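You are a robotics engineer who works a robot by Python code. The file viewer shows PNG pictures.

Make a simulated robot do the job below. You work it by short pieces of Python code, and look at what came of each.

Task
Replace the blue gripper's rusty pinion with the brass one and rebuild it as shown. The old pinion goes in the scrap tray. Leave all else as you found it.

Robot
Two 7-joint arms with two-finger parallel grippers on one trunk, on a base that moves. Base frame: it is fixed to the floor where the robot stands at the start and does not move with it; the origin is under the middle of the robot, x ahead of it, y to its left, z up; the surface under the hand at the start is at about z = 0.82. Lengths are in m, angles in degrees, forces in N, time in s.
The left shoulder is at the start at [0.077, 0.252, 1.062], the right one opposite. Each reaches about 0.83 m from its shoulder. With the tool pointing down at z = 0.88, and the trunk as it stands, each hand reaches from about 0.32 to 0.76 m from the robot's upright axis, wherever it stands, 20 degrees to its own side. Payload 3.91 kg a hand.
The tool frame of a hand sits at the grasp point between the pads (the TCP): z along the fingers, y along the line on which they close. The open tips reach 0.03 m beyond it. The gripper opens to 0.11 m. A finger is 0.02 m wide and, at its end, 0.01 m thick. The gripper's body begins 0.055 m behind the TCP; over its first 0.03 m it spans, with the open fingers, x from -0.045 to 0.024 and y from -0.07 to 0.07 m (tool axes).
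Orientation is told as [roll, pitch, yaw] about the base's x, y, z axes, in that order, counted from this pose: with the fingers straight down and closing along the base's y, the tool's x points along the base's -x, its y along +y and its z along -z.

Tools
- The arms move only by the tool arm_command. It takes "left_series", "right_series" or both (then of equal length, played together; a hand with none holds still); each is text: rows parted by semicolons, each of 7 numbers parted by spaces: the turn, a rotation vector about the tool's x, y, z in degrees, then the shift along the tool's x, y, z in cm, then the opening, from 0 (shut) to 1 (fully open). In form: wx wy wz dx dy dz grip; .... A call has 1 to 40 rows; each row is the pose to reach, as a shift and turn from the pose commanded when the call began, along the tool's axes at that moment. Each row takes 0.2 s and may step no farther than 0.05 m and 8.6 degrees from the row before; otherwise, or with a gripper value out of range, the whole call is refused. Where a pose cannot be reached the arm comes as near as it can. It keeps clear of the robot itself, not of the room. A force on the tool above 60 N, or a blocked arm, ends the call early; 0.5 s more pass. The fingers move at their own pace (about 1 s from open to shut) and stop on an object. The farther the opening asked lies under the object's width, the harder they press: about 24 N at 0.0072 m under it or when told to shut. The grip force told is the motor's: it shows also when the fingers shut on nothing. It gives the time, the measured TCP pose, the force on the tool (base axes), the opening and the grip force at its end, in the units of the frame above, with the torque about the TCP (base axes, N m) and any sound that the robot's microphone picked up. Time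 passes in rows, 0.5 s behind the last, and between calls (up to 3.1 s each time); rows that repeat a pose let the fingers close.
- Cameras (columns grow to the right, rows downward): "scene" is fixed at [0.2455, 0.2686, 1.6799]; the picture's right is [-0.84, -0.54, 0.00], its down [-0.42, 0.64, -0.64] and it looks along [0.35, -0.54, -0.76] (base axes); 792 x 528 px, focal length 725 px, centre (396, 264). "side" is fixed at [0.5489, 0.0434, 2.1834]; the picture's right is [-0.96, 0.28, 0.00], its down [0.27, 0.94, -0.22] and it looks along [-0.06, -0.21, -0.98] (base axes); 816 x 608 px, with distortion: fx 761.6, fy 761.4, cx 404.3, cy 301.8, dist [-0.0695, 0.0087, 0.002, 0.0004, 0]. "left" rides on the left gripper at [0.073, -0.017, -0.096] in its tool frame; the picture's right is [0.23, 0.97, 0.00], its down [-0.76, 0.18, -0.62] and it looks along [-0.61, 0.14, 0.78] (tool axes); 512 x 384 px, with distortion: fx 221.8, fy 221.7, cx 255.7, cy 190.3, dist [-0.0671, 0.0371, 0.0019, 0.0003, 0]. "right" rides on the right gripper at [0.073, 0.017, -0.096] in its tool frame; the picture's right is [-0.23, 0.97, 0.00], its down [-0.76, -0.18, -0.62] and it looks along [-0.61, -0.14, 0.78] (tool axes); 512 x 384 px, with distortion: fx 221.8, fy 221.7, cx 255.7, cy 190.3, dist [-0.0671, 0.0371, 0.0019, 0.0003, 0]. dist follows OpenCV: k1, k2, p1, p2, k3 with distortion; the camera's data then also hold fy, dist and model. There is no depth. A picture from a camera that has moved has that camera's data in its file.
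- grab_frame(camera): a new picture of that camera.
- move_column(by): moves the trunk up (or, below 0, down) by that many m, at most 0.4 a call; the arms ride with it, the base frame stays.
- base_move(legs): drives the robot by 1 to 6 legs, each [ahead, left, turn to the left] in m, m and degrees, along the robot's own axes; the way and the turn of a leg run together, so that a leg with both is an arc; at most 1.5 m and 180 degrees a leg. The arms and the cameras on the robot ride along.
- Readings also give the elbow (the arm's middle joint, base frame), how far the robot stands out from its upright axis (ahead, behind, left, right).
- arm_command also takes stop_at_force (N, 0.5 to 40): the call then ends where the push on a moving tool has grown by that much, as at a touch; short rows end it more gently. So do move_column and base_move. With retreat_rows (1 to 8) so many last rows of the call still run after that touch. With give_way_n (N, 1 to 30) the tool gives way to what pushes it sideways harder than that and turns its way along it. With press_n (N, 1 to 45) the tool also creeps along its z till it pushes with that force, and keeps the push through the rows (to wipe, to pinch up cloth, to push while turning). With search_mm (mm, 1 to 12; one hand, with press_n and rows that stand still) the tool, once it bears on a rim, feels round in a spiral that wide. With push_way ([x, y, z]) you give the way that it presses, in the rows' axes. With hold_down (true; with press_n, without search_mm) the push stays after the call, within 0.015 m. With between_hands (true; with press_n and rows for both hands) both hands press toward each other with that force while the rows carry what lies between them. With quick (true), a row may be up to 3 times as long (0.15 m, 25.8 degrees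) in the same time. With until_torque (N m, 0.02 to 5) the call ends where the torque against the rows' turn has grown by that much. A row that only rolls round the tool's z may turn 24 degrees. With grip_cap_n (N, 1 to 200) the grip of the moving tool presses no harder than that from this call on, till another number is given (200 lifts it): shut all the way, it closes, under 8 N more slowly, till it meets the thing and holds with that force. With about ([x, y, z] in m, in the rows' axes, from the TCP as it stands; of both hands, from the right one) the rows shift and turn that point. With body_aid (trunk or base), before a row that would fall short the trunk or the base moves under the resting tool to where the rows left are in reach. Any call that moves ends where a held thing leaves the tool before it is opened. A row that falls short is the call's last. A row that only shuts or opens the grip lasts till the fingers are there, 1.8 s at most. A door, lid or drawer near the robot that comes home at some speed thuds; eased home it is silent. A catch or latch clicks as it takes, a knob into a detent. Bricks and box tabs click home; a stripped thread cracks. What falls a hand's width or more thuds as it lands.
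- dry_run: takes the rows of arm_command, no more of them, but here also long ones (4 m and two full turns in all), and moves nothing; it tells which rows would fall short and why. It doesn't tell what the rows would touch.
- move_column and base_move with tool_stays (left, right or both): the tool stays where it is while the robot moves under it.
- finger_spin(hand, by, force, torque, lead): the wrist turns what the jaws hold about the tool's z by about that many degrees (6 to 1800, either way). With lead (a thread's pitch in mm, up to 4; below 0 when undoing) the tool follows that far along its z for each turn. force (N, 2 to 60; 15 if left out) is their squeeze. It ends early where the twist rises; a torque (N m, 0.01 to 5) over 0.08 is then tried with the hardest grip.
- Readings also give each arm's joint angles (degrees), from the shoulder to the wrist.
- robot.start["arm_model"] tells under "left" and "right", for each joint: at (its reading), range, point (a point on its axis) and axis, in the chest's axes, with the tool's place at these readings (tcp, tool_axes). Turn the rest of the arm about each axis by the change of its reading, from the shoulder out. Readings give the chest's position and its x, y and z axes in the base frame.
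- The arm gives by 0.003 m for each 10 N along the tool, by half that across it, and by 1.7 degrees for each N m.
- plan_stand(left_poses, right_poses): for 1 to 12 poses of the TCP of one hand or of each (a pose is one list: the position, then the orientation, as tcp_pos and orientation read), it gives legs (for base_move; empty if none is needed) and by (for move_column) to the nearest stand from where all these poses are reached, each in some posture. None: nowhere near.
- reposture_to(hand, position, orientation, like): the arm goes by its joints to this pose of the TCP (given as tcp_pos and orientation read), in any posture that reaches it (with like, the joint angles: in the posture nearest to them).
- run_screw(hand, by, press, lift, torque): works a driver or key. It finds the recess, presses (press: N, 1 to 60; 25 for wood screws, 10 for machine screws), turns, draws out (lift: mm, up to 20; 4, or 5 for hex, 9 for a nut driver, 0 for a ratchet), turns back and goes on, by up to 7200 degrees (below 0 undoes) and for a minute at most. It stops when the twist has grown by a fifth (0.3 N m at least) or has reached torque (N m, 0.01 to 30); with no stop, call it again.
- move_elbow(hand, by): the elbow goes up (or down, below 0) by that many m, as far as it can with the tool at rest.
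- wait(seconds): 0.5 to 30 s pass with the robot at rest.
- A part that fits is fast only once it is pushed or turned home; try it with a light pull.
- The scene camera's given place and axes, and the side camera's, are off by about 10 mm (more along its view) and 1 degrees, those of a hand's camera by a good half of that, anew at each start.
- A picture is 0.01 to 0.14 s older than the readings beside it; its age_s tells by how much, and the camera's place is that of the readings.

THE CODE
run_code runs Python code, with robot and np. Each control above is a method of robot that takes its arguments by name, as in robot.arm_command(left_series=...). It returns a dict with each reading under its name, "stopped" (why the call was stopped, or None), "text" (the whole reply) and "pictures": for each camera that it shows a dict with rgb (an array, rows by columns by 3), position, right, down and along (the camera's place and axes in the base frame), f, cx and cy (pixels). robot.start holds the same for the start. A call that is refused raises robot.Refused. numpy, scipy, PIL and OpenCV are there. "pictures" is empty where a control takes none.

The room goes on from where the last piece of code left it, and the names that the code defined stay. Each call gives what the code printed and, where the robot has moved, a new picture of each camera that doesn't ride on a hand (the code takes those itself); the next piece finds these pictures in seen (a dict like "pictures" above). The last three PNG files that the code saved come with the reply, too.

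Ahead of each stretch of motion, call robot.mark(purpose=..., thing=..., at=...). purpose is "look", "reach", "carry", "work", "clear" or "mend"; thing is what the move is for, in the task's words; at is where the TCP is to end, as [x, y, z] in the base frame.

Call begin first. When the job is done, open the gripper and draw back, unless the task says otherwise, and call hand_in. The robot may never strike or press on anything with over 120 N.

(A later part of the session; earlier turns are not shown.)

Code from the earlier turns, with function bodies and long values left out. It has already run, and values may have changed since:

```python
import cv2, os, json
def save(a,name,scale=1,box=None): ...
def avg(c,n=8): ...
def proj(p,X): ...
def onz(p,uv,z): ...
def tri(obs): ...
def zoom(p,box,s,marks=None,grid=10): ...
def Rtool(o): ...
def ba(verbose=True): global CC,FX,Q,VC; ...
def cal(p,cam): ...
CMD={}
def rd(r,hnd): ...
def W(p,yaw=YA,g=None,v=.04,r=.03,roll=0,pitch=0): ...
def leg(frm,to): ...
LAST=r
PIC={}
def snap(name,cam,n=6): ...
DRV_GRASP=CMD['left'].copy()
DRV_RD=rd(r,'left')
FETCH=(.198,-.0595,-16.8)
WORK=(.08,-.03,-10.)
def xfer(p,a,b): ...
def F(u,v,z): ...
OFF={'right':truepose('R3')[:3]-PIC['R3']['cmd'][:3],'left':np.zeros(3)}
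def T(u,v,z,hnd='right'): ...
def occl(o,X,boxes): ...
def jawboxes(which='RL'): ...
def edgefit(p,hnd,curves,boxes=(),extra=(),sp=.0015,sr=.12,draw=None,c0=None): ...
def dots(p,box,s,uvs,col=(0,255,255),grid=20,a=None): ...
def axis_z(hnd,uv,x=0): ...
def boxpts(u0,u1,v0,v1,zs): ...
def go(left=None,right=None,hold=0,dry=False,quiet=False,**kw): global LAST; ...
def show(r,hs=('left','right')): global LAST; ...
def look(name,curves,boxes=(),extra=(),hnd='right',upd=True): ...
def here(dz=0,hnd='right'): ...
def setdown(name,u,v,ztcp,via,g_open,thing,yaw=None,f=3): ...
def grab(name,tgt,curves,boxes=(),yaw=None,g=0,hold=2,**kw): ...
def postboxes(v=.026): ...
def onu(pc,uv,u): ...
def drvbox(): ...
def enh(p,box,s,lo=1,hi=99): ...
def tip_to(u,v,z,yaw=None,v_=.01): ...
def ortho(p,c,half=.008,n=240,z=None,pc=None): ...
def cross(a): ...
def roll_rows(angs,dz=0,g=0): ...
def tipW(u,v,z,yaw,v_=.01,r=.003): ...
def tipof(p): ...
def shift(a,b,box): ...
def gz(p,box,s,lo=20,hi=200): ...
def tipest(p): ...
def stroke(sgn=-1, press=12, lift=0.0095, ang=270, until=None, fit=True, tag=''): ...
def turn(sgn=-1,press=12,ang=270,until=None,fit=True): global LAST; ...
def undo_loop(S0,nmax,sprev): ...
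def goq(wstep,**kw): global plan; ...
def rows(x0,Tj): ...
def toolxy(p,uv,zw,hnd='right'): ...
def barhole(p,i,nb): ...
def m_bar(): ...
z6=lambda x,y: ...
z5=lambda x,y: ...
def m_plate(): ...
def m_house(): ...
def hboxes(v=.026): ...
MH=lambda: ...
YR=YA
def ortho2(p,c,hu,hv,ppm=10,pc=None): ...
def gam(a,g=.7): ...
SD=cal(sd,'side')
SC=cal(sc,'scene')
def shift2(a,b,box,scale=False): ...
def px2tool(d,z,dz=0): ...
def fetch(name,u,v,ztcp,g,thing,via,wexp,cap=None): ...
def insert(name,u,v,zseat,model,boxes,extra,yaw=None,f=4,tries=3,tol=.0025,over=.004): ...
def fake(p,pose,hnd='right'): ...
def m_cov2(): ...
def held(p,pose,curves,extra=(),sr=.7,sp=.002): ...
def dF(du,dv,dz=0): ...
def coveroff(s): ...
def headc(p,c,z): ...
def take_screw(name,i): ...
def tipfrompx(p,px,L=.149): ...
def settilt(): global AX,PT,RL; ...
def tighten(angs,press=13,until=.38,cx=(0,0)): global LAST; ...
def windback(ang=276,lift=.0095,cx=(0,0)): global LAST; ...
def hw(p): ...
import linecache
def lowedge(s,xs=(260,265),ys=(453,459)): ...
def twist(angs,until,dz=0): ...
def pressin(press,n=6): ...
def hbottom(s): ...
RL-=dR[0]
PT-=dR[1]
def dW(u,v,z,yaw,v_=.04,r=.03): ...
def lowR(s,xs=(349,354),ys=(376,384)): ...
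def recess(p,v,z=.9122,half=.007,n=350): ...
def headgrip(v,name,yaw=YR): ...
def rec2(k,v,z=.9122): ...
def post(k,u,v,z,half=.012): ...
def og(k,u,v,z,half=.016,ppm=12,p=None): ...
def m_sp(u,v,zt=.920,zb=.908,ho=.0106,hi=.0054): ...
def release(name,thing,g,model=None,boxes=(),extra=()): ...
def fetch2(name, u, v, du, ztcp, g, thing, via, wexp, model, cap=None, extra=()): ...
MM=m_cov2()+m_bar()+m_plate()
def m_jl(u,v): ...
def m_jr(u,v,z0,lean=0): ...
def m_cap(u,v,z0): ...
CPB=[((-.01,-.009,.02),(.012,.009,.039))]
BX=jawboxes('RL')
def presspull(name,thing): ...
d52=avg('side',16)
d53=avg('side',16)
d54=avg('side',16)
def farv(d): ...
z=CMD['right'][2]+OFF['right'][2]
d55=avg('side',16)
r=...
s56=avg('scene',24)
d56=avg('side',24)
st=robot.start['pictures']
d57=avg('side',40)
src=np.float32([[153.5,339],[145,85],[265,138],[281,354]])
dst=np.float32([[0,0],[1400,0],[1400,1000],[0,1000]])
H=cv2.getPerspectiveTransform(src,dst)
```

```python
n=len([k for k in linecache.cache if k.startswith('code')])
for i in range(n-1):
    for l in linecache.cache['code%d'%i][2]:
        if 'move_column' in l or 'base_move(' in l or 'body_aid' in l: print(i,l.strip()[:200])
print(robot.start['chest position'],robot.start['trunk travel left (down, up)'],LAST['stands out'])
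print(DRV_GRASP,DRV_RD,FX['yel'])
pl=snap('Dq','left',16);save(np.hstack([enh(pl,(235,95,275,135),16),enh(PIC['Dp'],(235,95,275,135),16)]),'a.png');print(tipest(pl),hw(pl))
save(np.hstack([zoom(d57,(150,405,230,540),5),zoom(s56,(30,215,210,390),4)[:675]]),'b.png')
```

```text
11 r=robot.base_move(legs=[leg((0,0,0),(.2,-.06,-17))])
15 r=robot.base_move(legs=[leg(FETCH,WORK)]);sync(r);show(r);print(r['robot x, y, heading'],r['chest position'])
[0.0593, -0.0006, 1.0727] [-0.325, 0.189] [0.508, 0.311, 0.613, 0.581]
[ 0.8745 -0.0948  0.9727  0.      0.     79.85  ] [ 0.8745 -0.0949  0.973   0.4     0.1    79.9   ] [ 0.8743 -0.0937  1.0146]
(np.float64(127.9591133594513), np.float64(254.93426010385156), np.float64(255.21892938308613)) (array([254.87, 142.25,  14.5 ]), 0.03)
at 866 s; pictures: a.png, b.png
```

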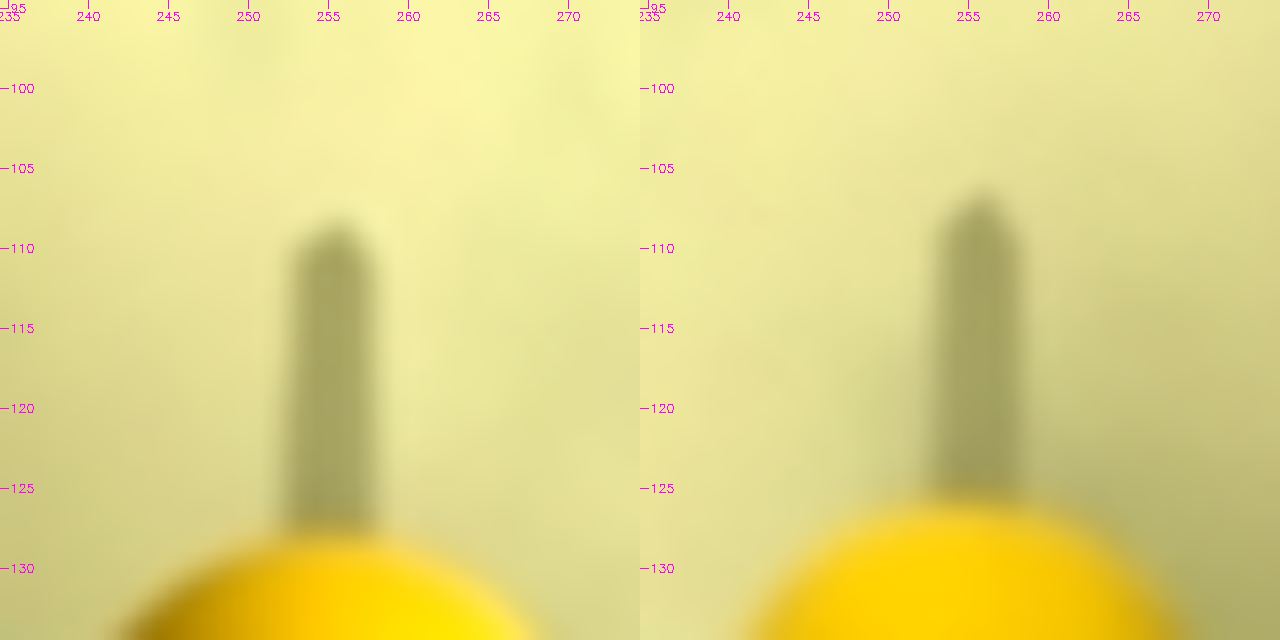

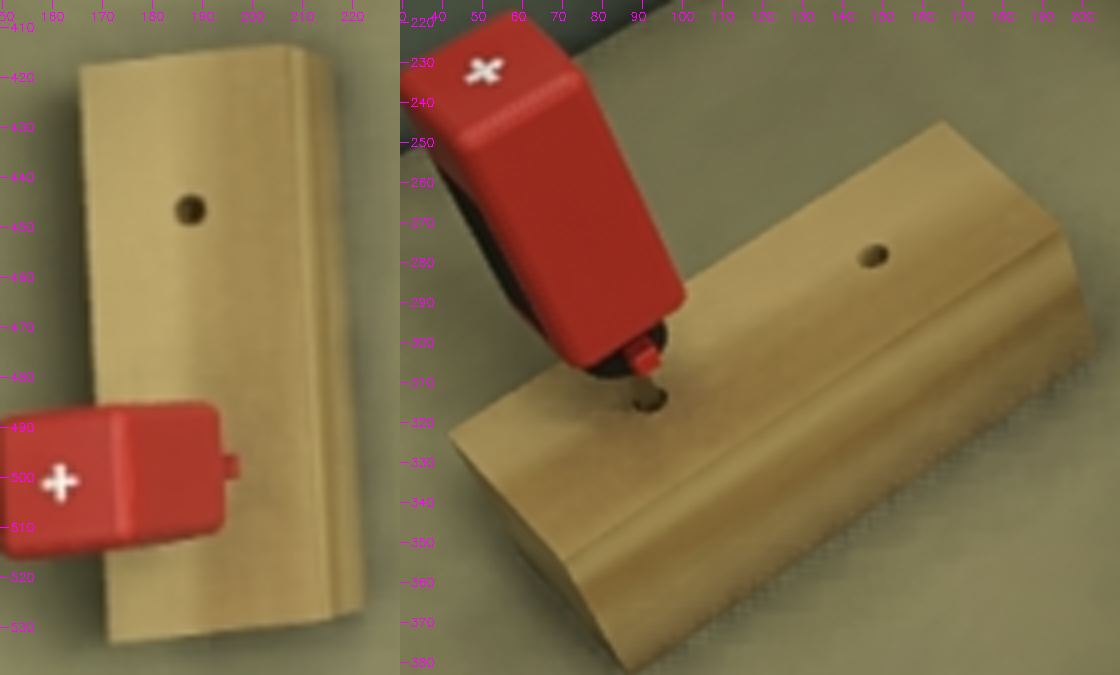

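```python
TIP=tipfrompx(pl,(255.5,108.9),.146);print(TIP);settilt()
HOLE,rs=tri([(SD,np.array([187.7,446.6])),(SC,np.array([147.8,278.3]))]);print('hole',HOLE,rs,onz(SD,np.array([187.7,446.6]),.889),onz(SC,np.array([147.8,278.3]),.889))
HOLE=np.array([.8735,-.094,.889])
robot.mark(purpose='carry',thing='yellow screwdriver',at=[.8735,-.094,.970])
a=tuple(LAST['robot x, y, heading'])
r=robot.base_move(legs=[leg(a,FETCH)]);b=tuple(r['robot x, y, heading']);print(b)
for h in('left','right'):
    CMD[h]=np.r_[xfer(CMD[h][:3],a,b),CMD[h][3:5],CMD[h][5]+b[2]-a[2]]
show(r)
assert not r['stopped']
dRl=rd(r,'left')[3:]-CMD['left'][3:];print('orientation rd-cmd',dRl)
OFF['left']=rd(r,'left')[:3]-CMD['left'][:3]+[0,0,-.002];print(OFF['left'])
def hW(d,yaw,v=.04,r=.03): return W(HOLE+np.array(d)-Rtool([RL,PT,yaw])@TIP-OFF['left'],yaw,v=v,r=r,roll=RL-.3,pitch=PT+.2)
Lp=[hW([-.115,.03,.04],68,r=.06),hW([-.02,0,.035],79.85,v=.03,r=.015),hW([0,0,.02],79.85,v=.015,r=.005),hW([0,0,.009],79.85,v=.008)]
s=go(left=Lp,dry=True)
if 'every row' in s:
    r=go(left=Lp);print(r['left_joint angles'])
p=snap('H1','left',12);s58=avg('scene',12);d58=avg('side',8)
save(np.hstack([zoom(p,(225,80,290,140),10),zoom(s58,(115,235,180,295),10)]),'a.png')
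save(gam(p['rgb']),'b.png',2)
```

```text
[-0.007  -0.0004  0.146 ]
tilt 0.14169726029618382 2.7466095599097198 [ 0. -0. -1.]
hole [ 0.8727 -0.0963  0.8885] [array([-0. ,  0.1]), array([ 0.1, -0. ])] [ 0.8725 -0.0964  0.889 ] [ 0.8724 -0.096   0.889 ]
(0.2016, -0.0602, -17.0)
t=867.8 left uvz [0.137  0.2457 1.0795] [ 0.8  2.5 42.7] F [-0.3, 0.2, -0.3] T [0.0, -0.03, 0.0] w 0.0269 gf 23.3 rd-cmd [0.  1.6 0.4] margin 6
t=867.8 right uvz [-0.009  -0.3489  1.0346] [ -0.3  -0.1 -17.4] F [-0.3, 0.1, -0.4] T [0.0, 0.01, -0.02] w 0.027 gf 0.0 rd-cmd [-2.6  3.4  3.2] margin 9
orientation rd-cmd [ 0.5585  0.0057 -0.2   ]
[ 0.      0.0016 -0.0016]
14 rows: every row is in reach
t=871.0 left uvz [0.3163 0.0109 1.045 ] [ 0.   2.9 79.5] F [-1.0, -0.3, -0.2] T [0.0, 0.03, 0.02] w 0.0269 gf 22.3 rd-cmd [-3.   0.9 -0.8] margin 19
[144.3, 16.1, -104.3, 51.2, 113.6, -95.7, 130.5]
at 871 s; pictures: scene, side, a.png, b.png
```

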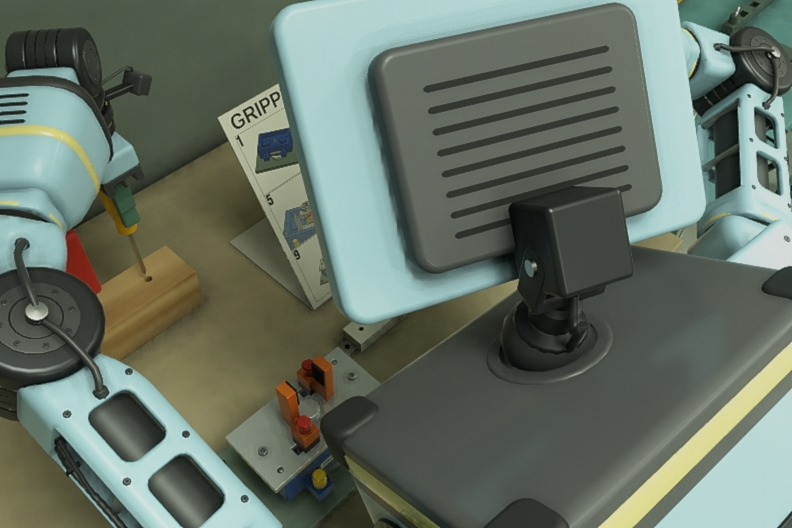

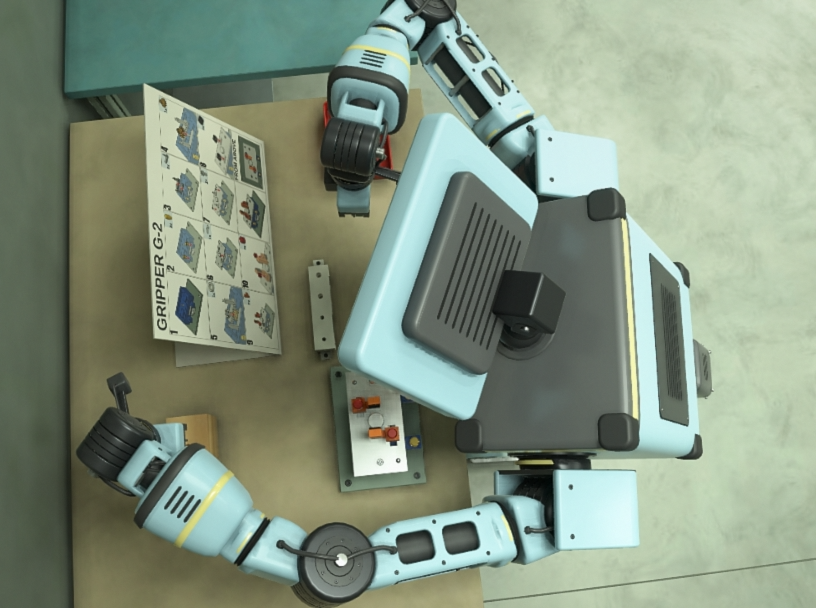

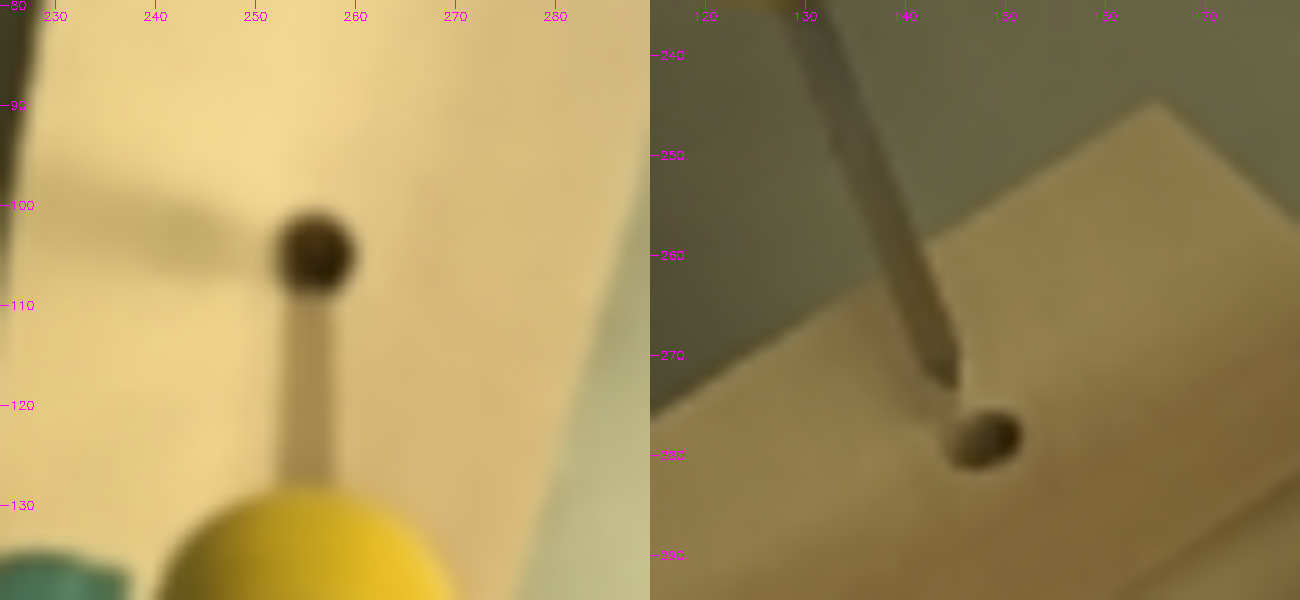

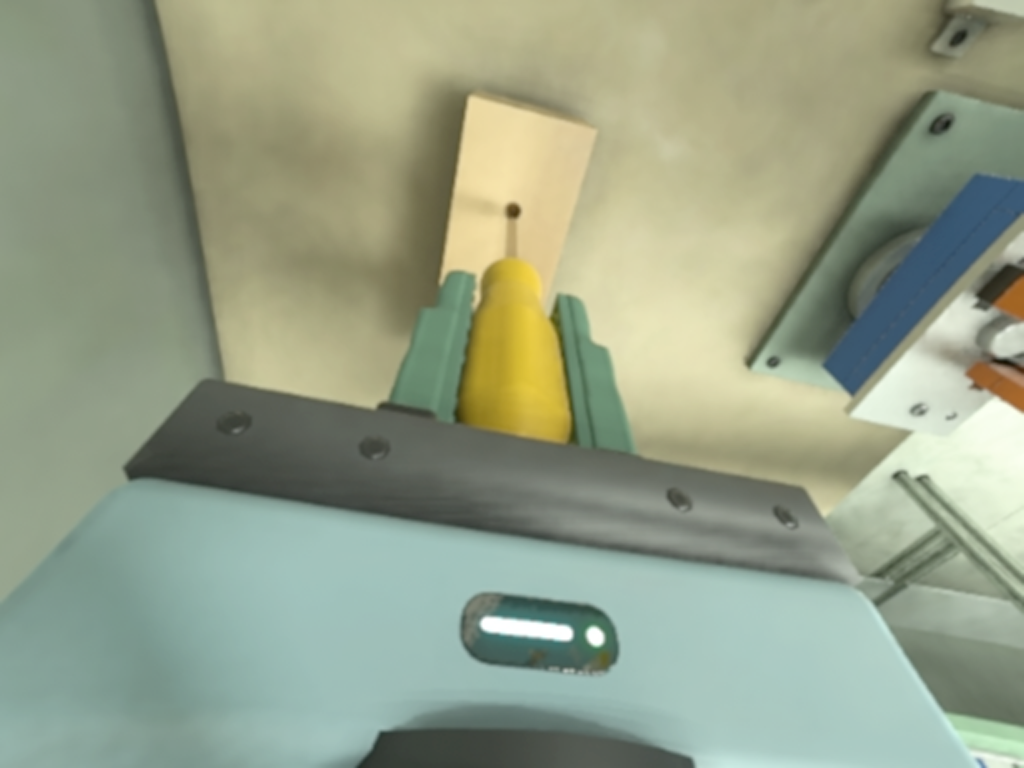

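```python
pc=cal(p,'left')
Xh,r1=tri([(SC,np.array([147.7,278.4])),(pc,np.array([256.0,104.8]))]);Xt,r2=tri([(SC,np.array([144.9,273.6])),(pc,np.array([255.5,108.9]))])
e=Xh-Xt;print(Xh,Xt,e,r1,r2)
assert np.hypot(*e[:2])<.004 and -.016<e[2]<-.004
c0=CMD['left'].copy()
def lW(d,v,r=0,g=None): return W(c0[:3]+np.array(d),c0[5],g,v=v,r=r,roll=c0[3],pitch=c0[4])
r=go(left=[lW([e[0],e[1],e[2]+.003],.004,.002),lW([e[0],e[1],e[2]-.012],.004)],stop_at_force=4)
p=snap('H2','left',8);s59=avg('scene',8)
save(np.hstack([zoom(p,(225,80,290,140),10),zoom(s59,(115,235,180,295),10)]),'a.png')
```

```text
[ 0.872  -0.0959  0.8892] [ 0.8722 -0.0945  0.9005] [-0.0003 -0.0014 -0.0114] [array([ 0.3, -0. ]), array([-0.2,  0.2])] [array([ 0.1, -0. ]), array([-0.1,  0.1])]
t=872.9 left uvz [0.3172 0.0113 1.0195] [ 0.   2.9 79.5] F [-0.8, 0.5, -1.5] T [-0.06, 0.07, 0.0] w 0.0269 gf 23.0 rd-cmd [-1.7  2.6 -2.9] margin 22
at 873 s; pictures: scene, side, a.png
```

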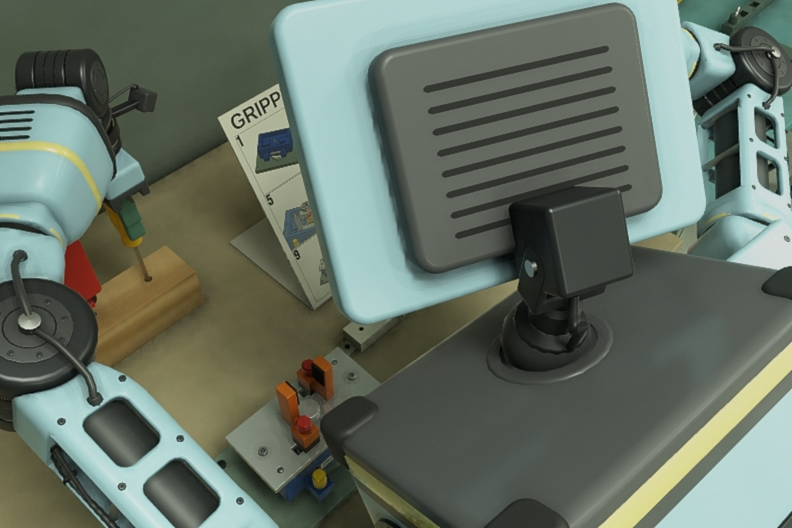

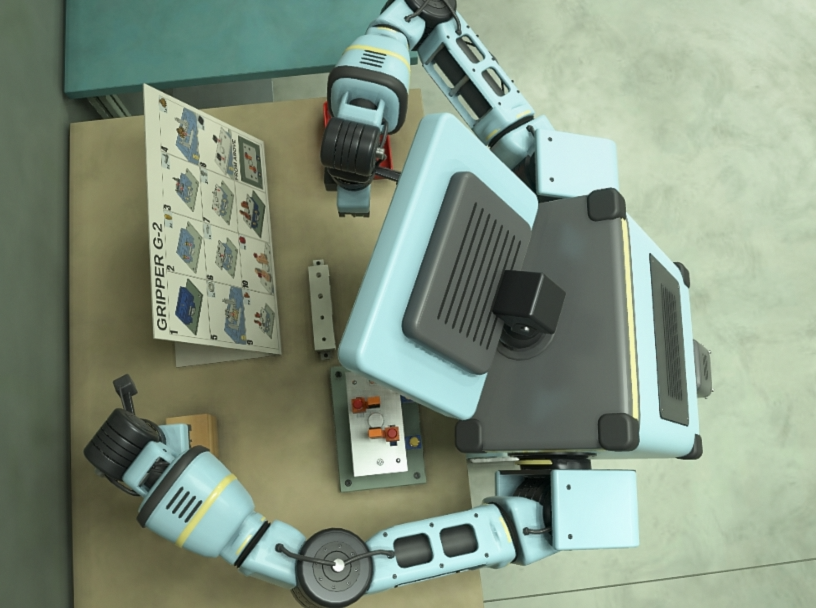

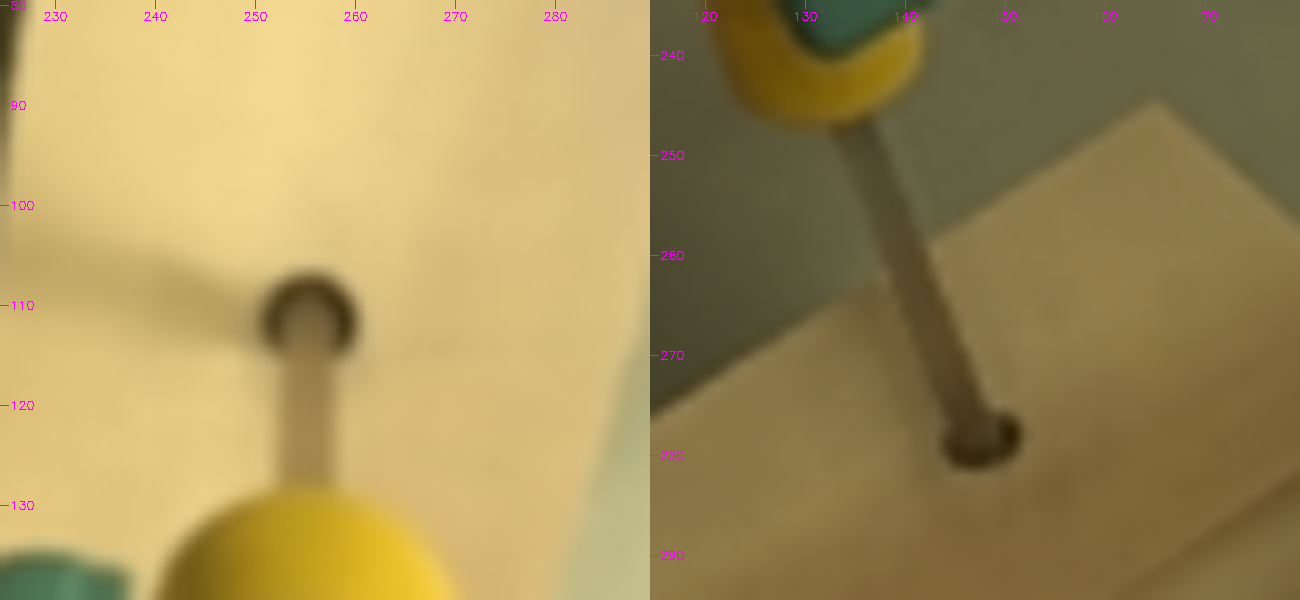

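```python
c0=CMD['left'].copy()
r=go(left=[lW([0,-.001,-.012],.005,.003),lW([0,-.001,-.058],.005)],stop_at_force=4)
p=snap('H3','left',8);s60=avg('scene',8)
save(np.hstack([zoom(p,(200,80,320,200),5),zoom(PIC['L4'],(200,80,320,200),5)]),'a.png')
```

```text
t=876.3 left uvz [0.3166 0.0097 0.9673] [ 0.   2.9 79.5] F [1.0, 0.6, 0.4] T [-0.01, 0.0, -0.01] w 0.0269 gf 22.8 rd-cmd [-2.6  2.1  0. ] margin 28
   | stopped in row 14 (left hand): the force on the tool changed by as much as was asked; the commanded pose now lies on the row's line, as far along as the tool got
at 876 s; pictures: scene, side, a.png
```

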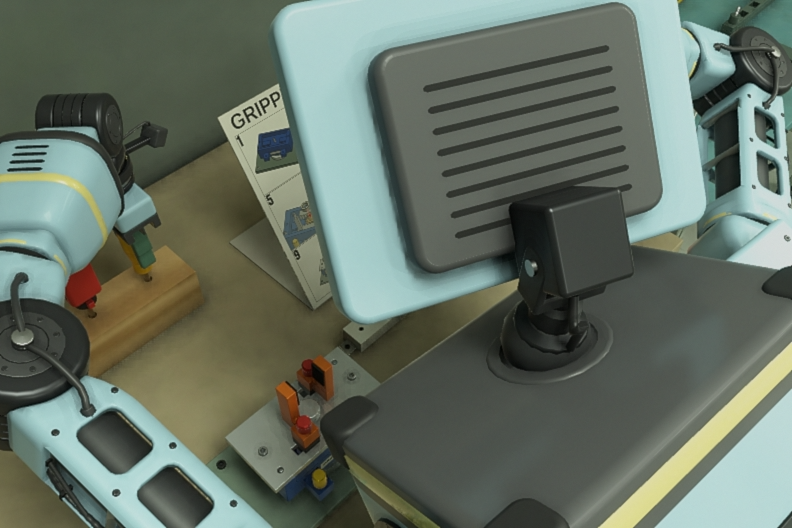

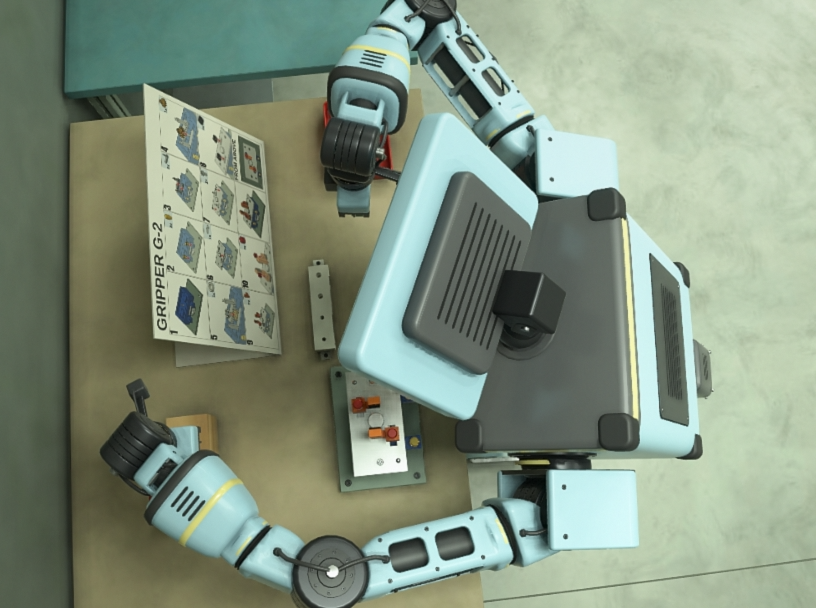

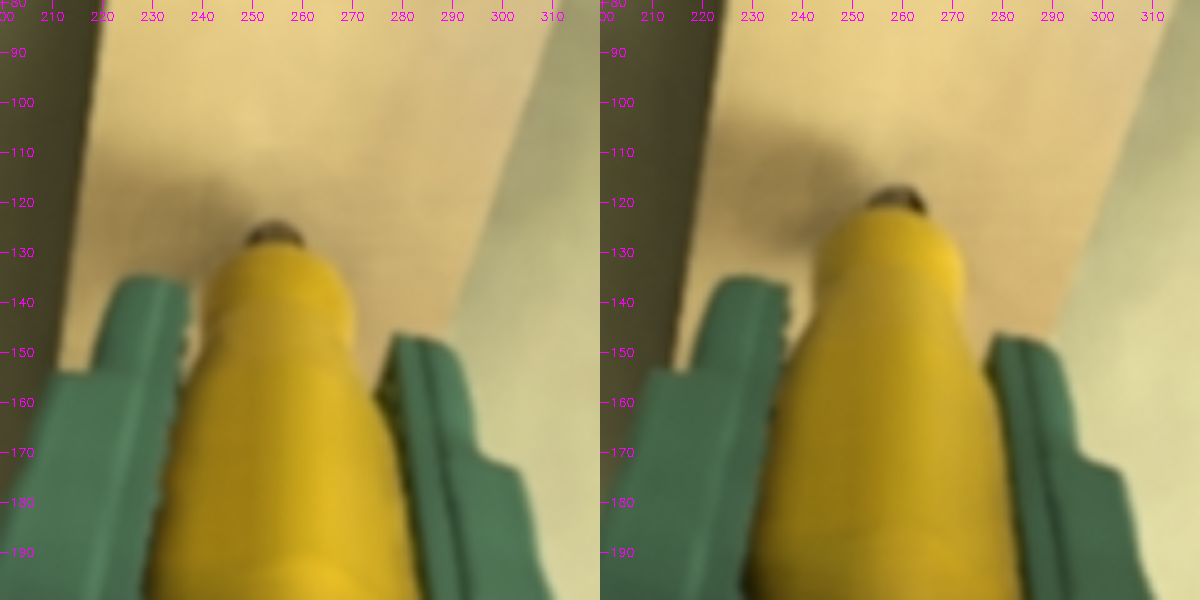

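```python
c0=CMD['left'].copy()
robot.mark(purpose='clear',thing='yellow screwdriver',at=[.66,.19,1.08])
r=go(left=[lW([0,0,0],.01,0,.55)],hold=1,quiet=True);print(r['left_grip_width'],r['left_wrist_force'])
assert r['left_grip_width']>.05
Lp=[lW([0,-.002,.112],.03,.025,.6),W([.77,-.06,1.09],70,.85,r=.06),W([.66,.19,1.08],35,1)]
Rp=[W(CMD['right'][:3],CMD['right'][5],1)]
s=go(left=Lp,right=Rp,dry=True)
assert 'every row' in s
r=go(left=Lp,right=Rp)
s61=avg('scene',16);d61=avg('side',16)
save(np.hstack([zoom(st['side'],(60,60,470,560),2,grid=0),zoom(d61,(60,60,470,560),2,grid=0)]),'a.png')
save(np.hstack([zoom(d61,(315,90,400,190),7,grid=0),zoom(s61,(20,180,220,380),3.5,grid=0)]),'b.png')
```

```text
0.06 [0.3, -0.7, -0.5]
15 rows: every row is in reach
t=881.4 left uvz [0.0584 0.2558 1.0831] [ 0.7 -0.2 34.8] F [0.1, 0.1, 0.5] T [0.0, -0.01, 0.0] w 0.1092 gf 0.2 rd-cmd [0.  2.  3.1] margin 0
t=881.4 right uvz [-0.0092 -0.3489  1.0349] [ -0.3  -0.1 -17.5] F [0.8, -0.2, 0.3] T [0.01, 0.0, 0.02] w 0.1101 gf 0.0 rd-cmd [-2.8  3.4  3.5] margin 9
at 881 s; pictures: scene, side, a.png, b.png
```

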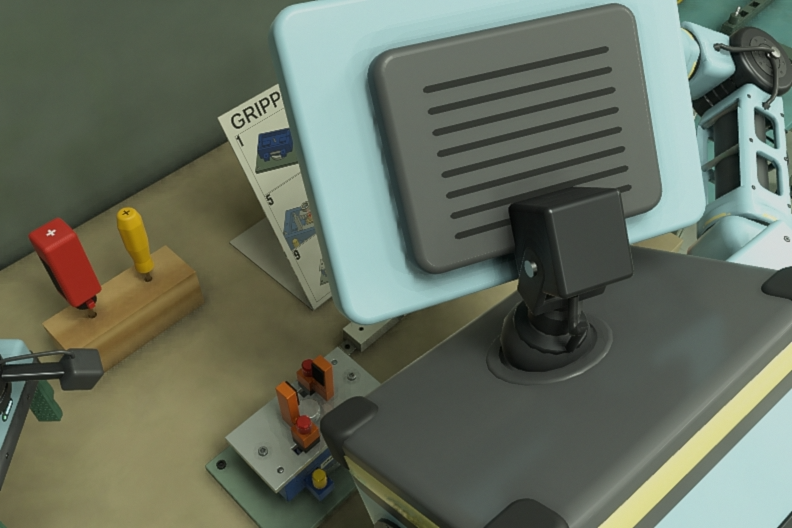

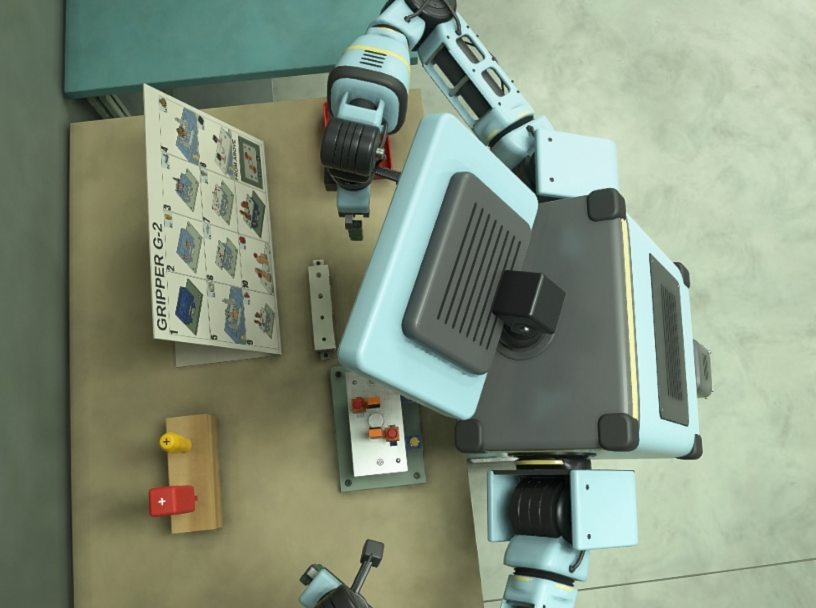

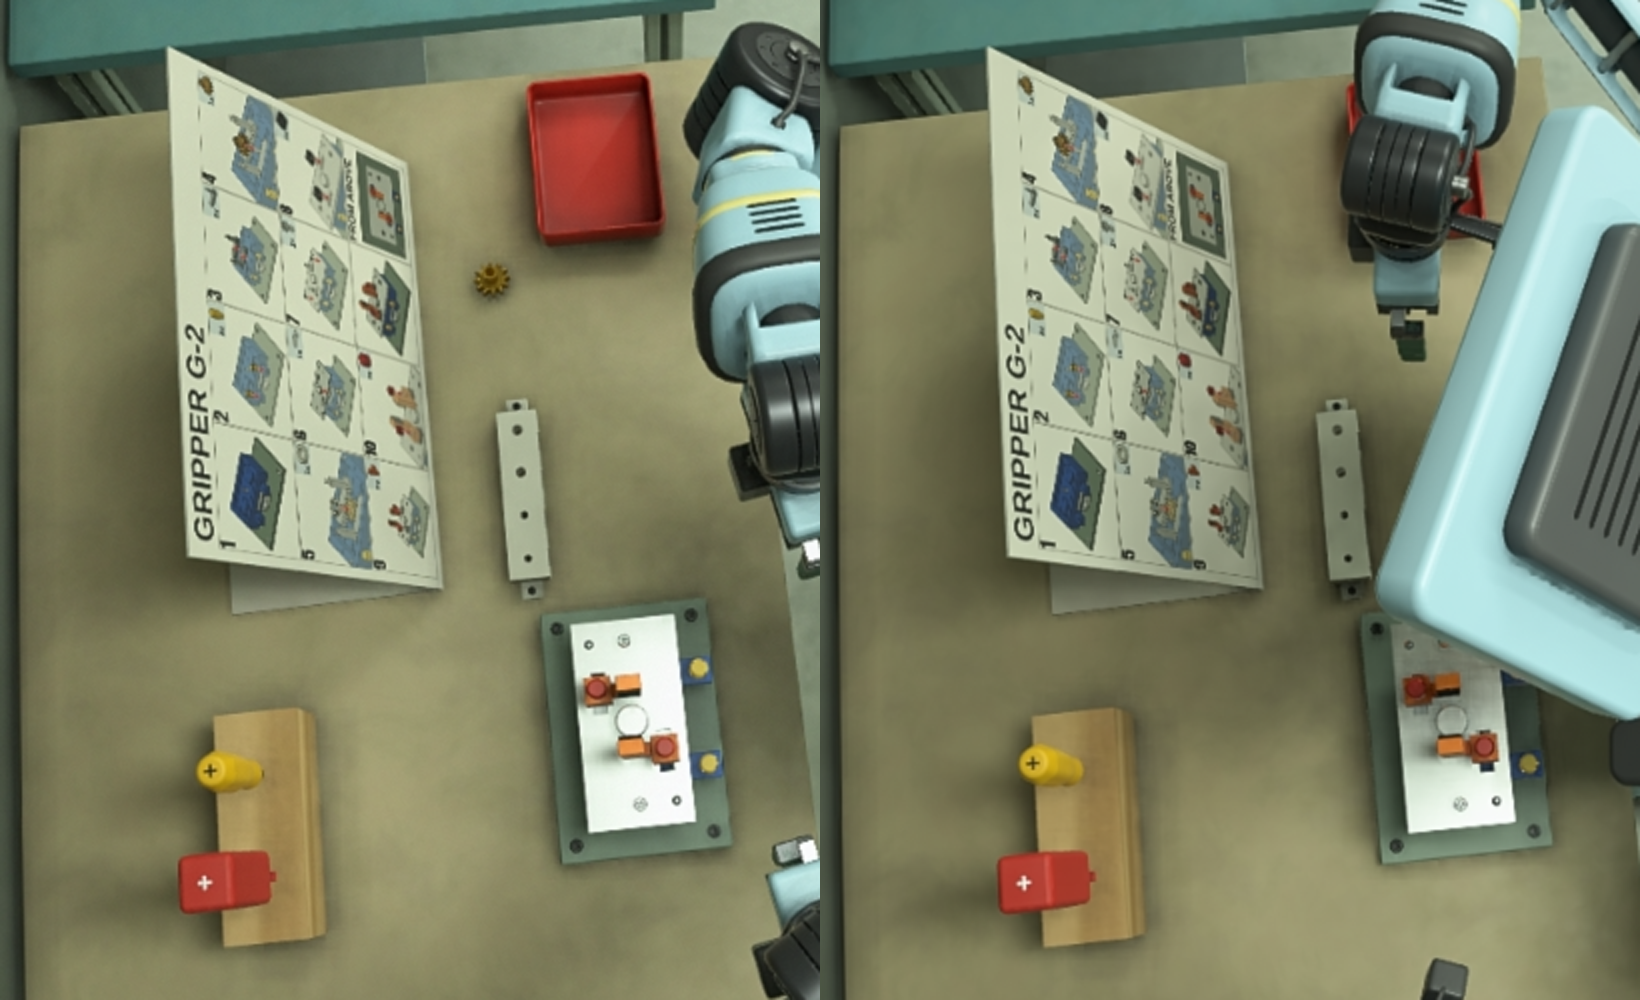

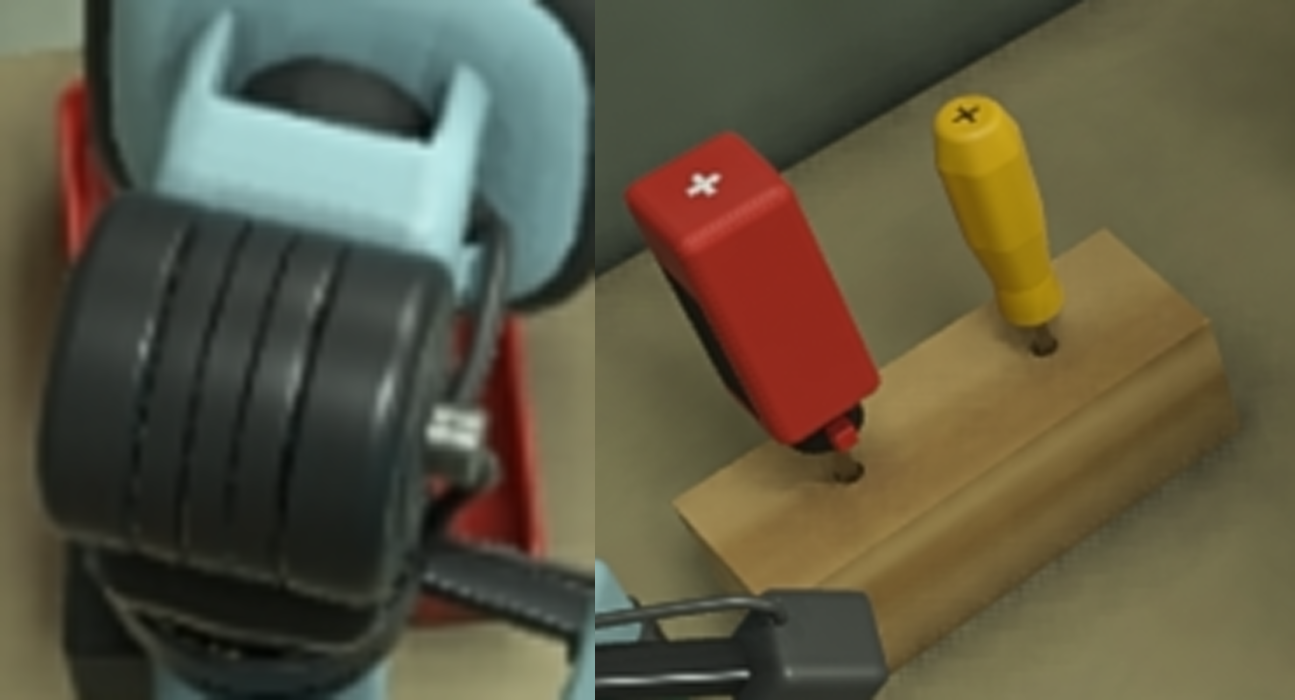

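```python
p=snap('end_R','right',6);q=snap('end_L','left',6)
save(np.hstack([gam(p['rgb']),gam(q['rgb'])]),'a.png',1.6)
```

```text
at 881 s; pictures: a.png
```

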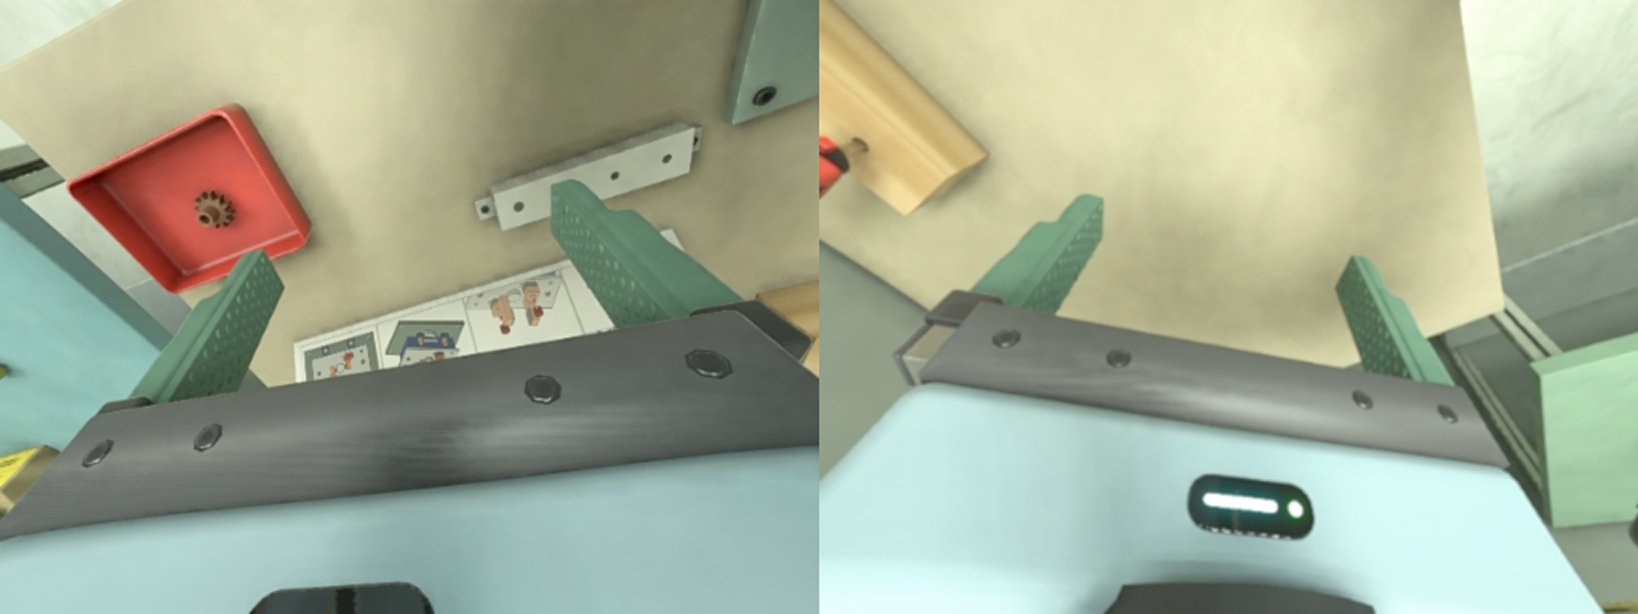

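Request:
hand_in()

```text
Handed in.
```

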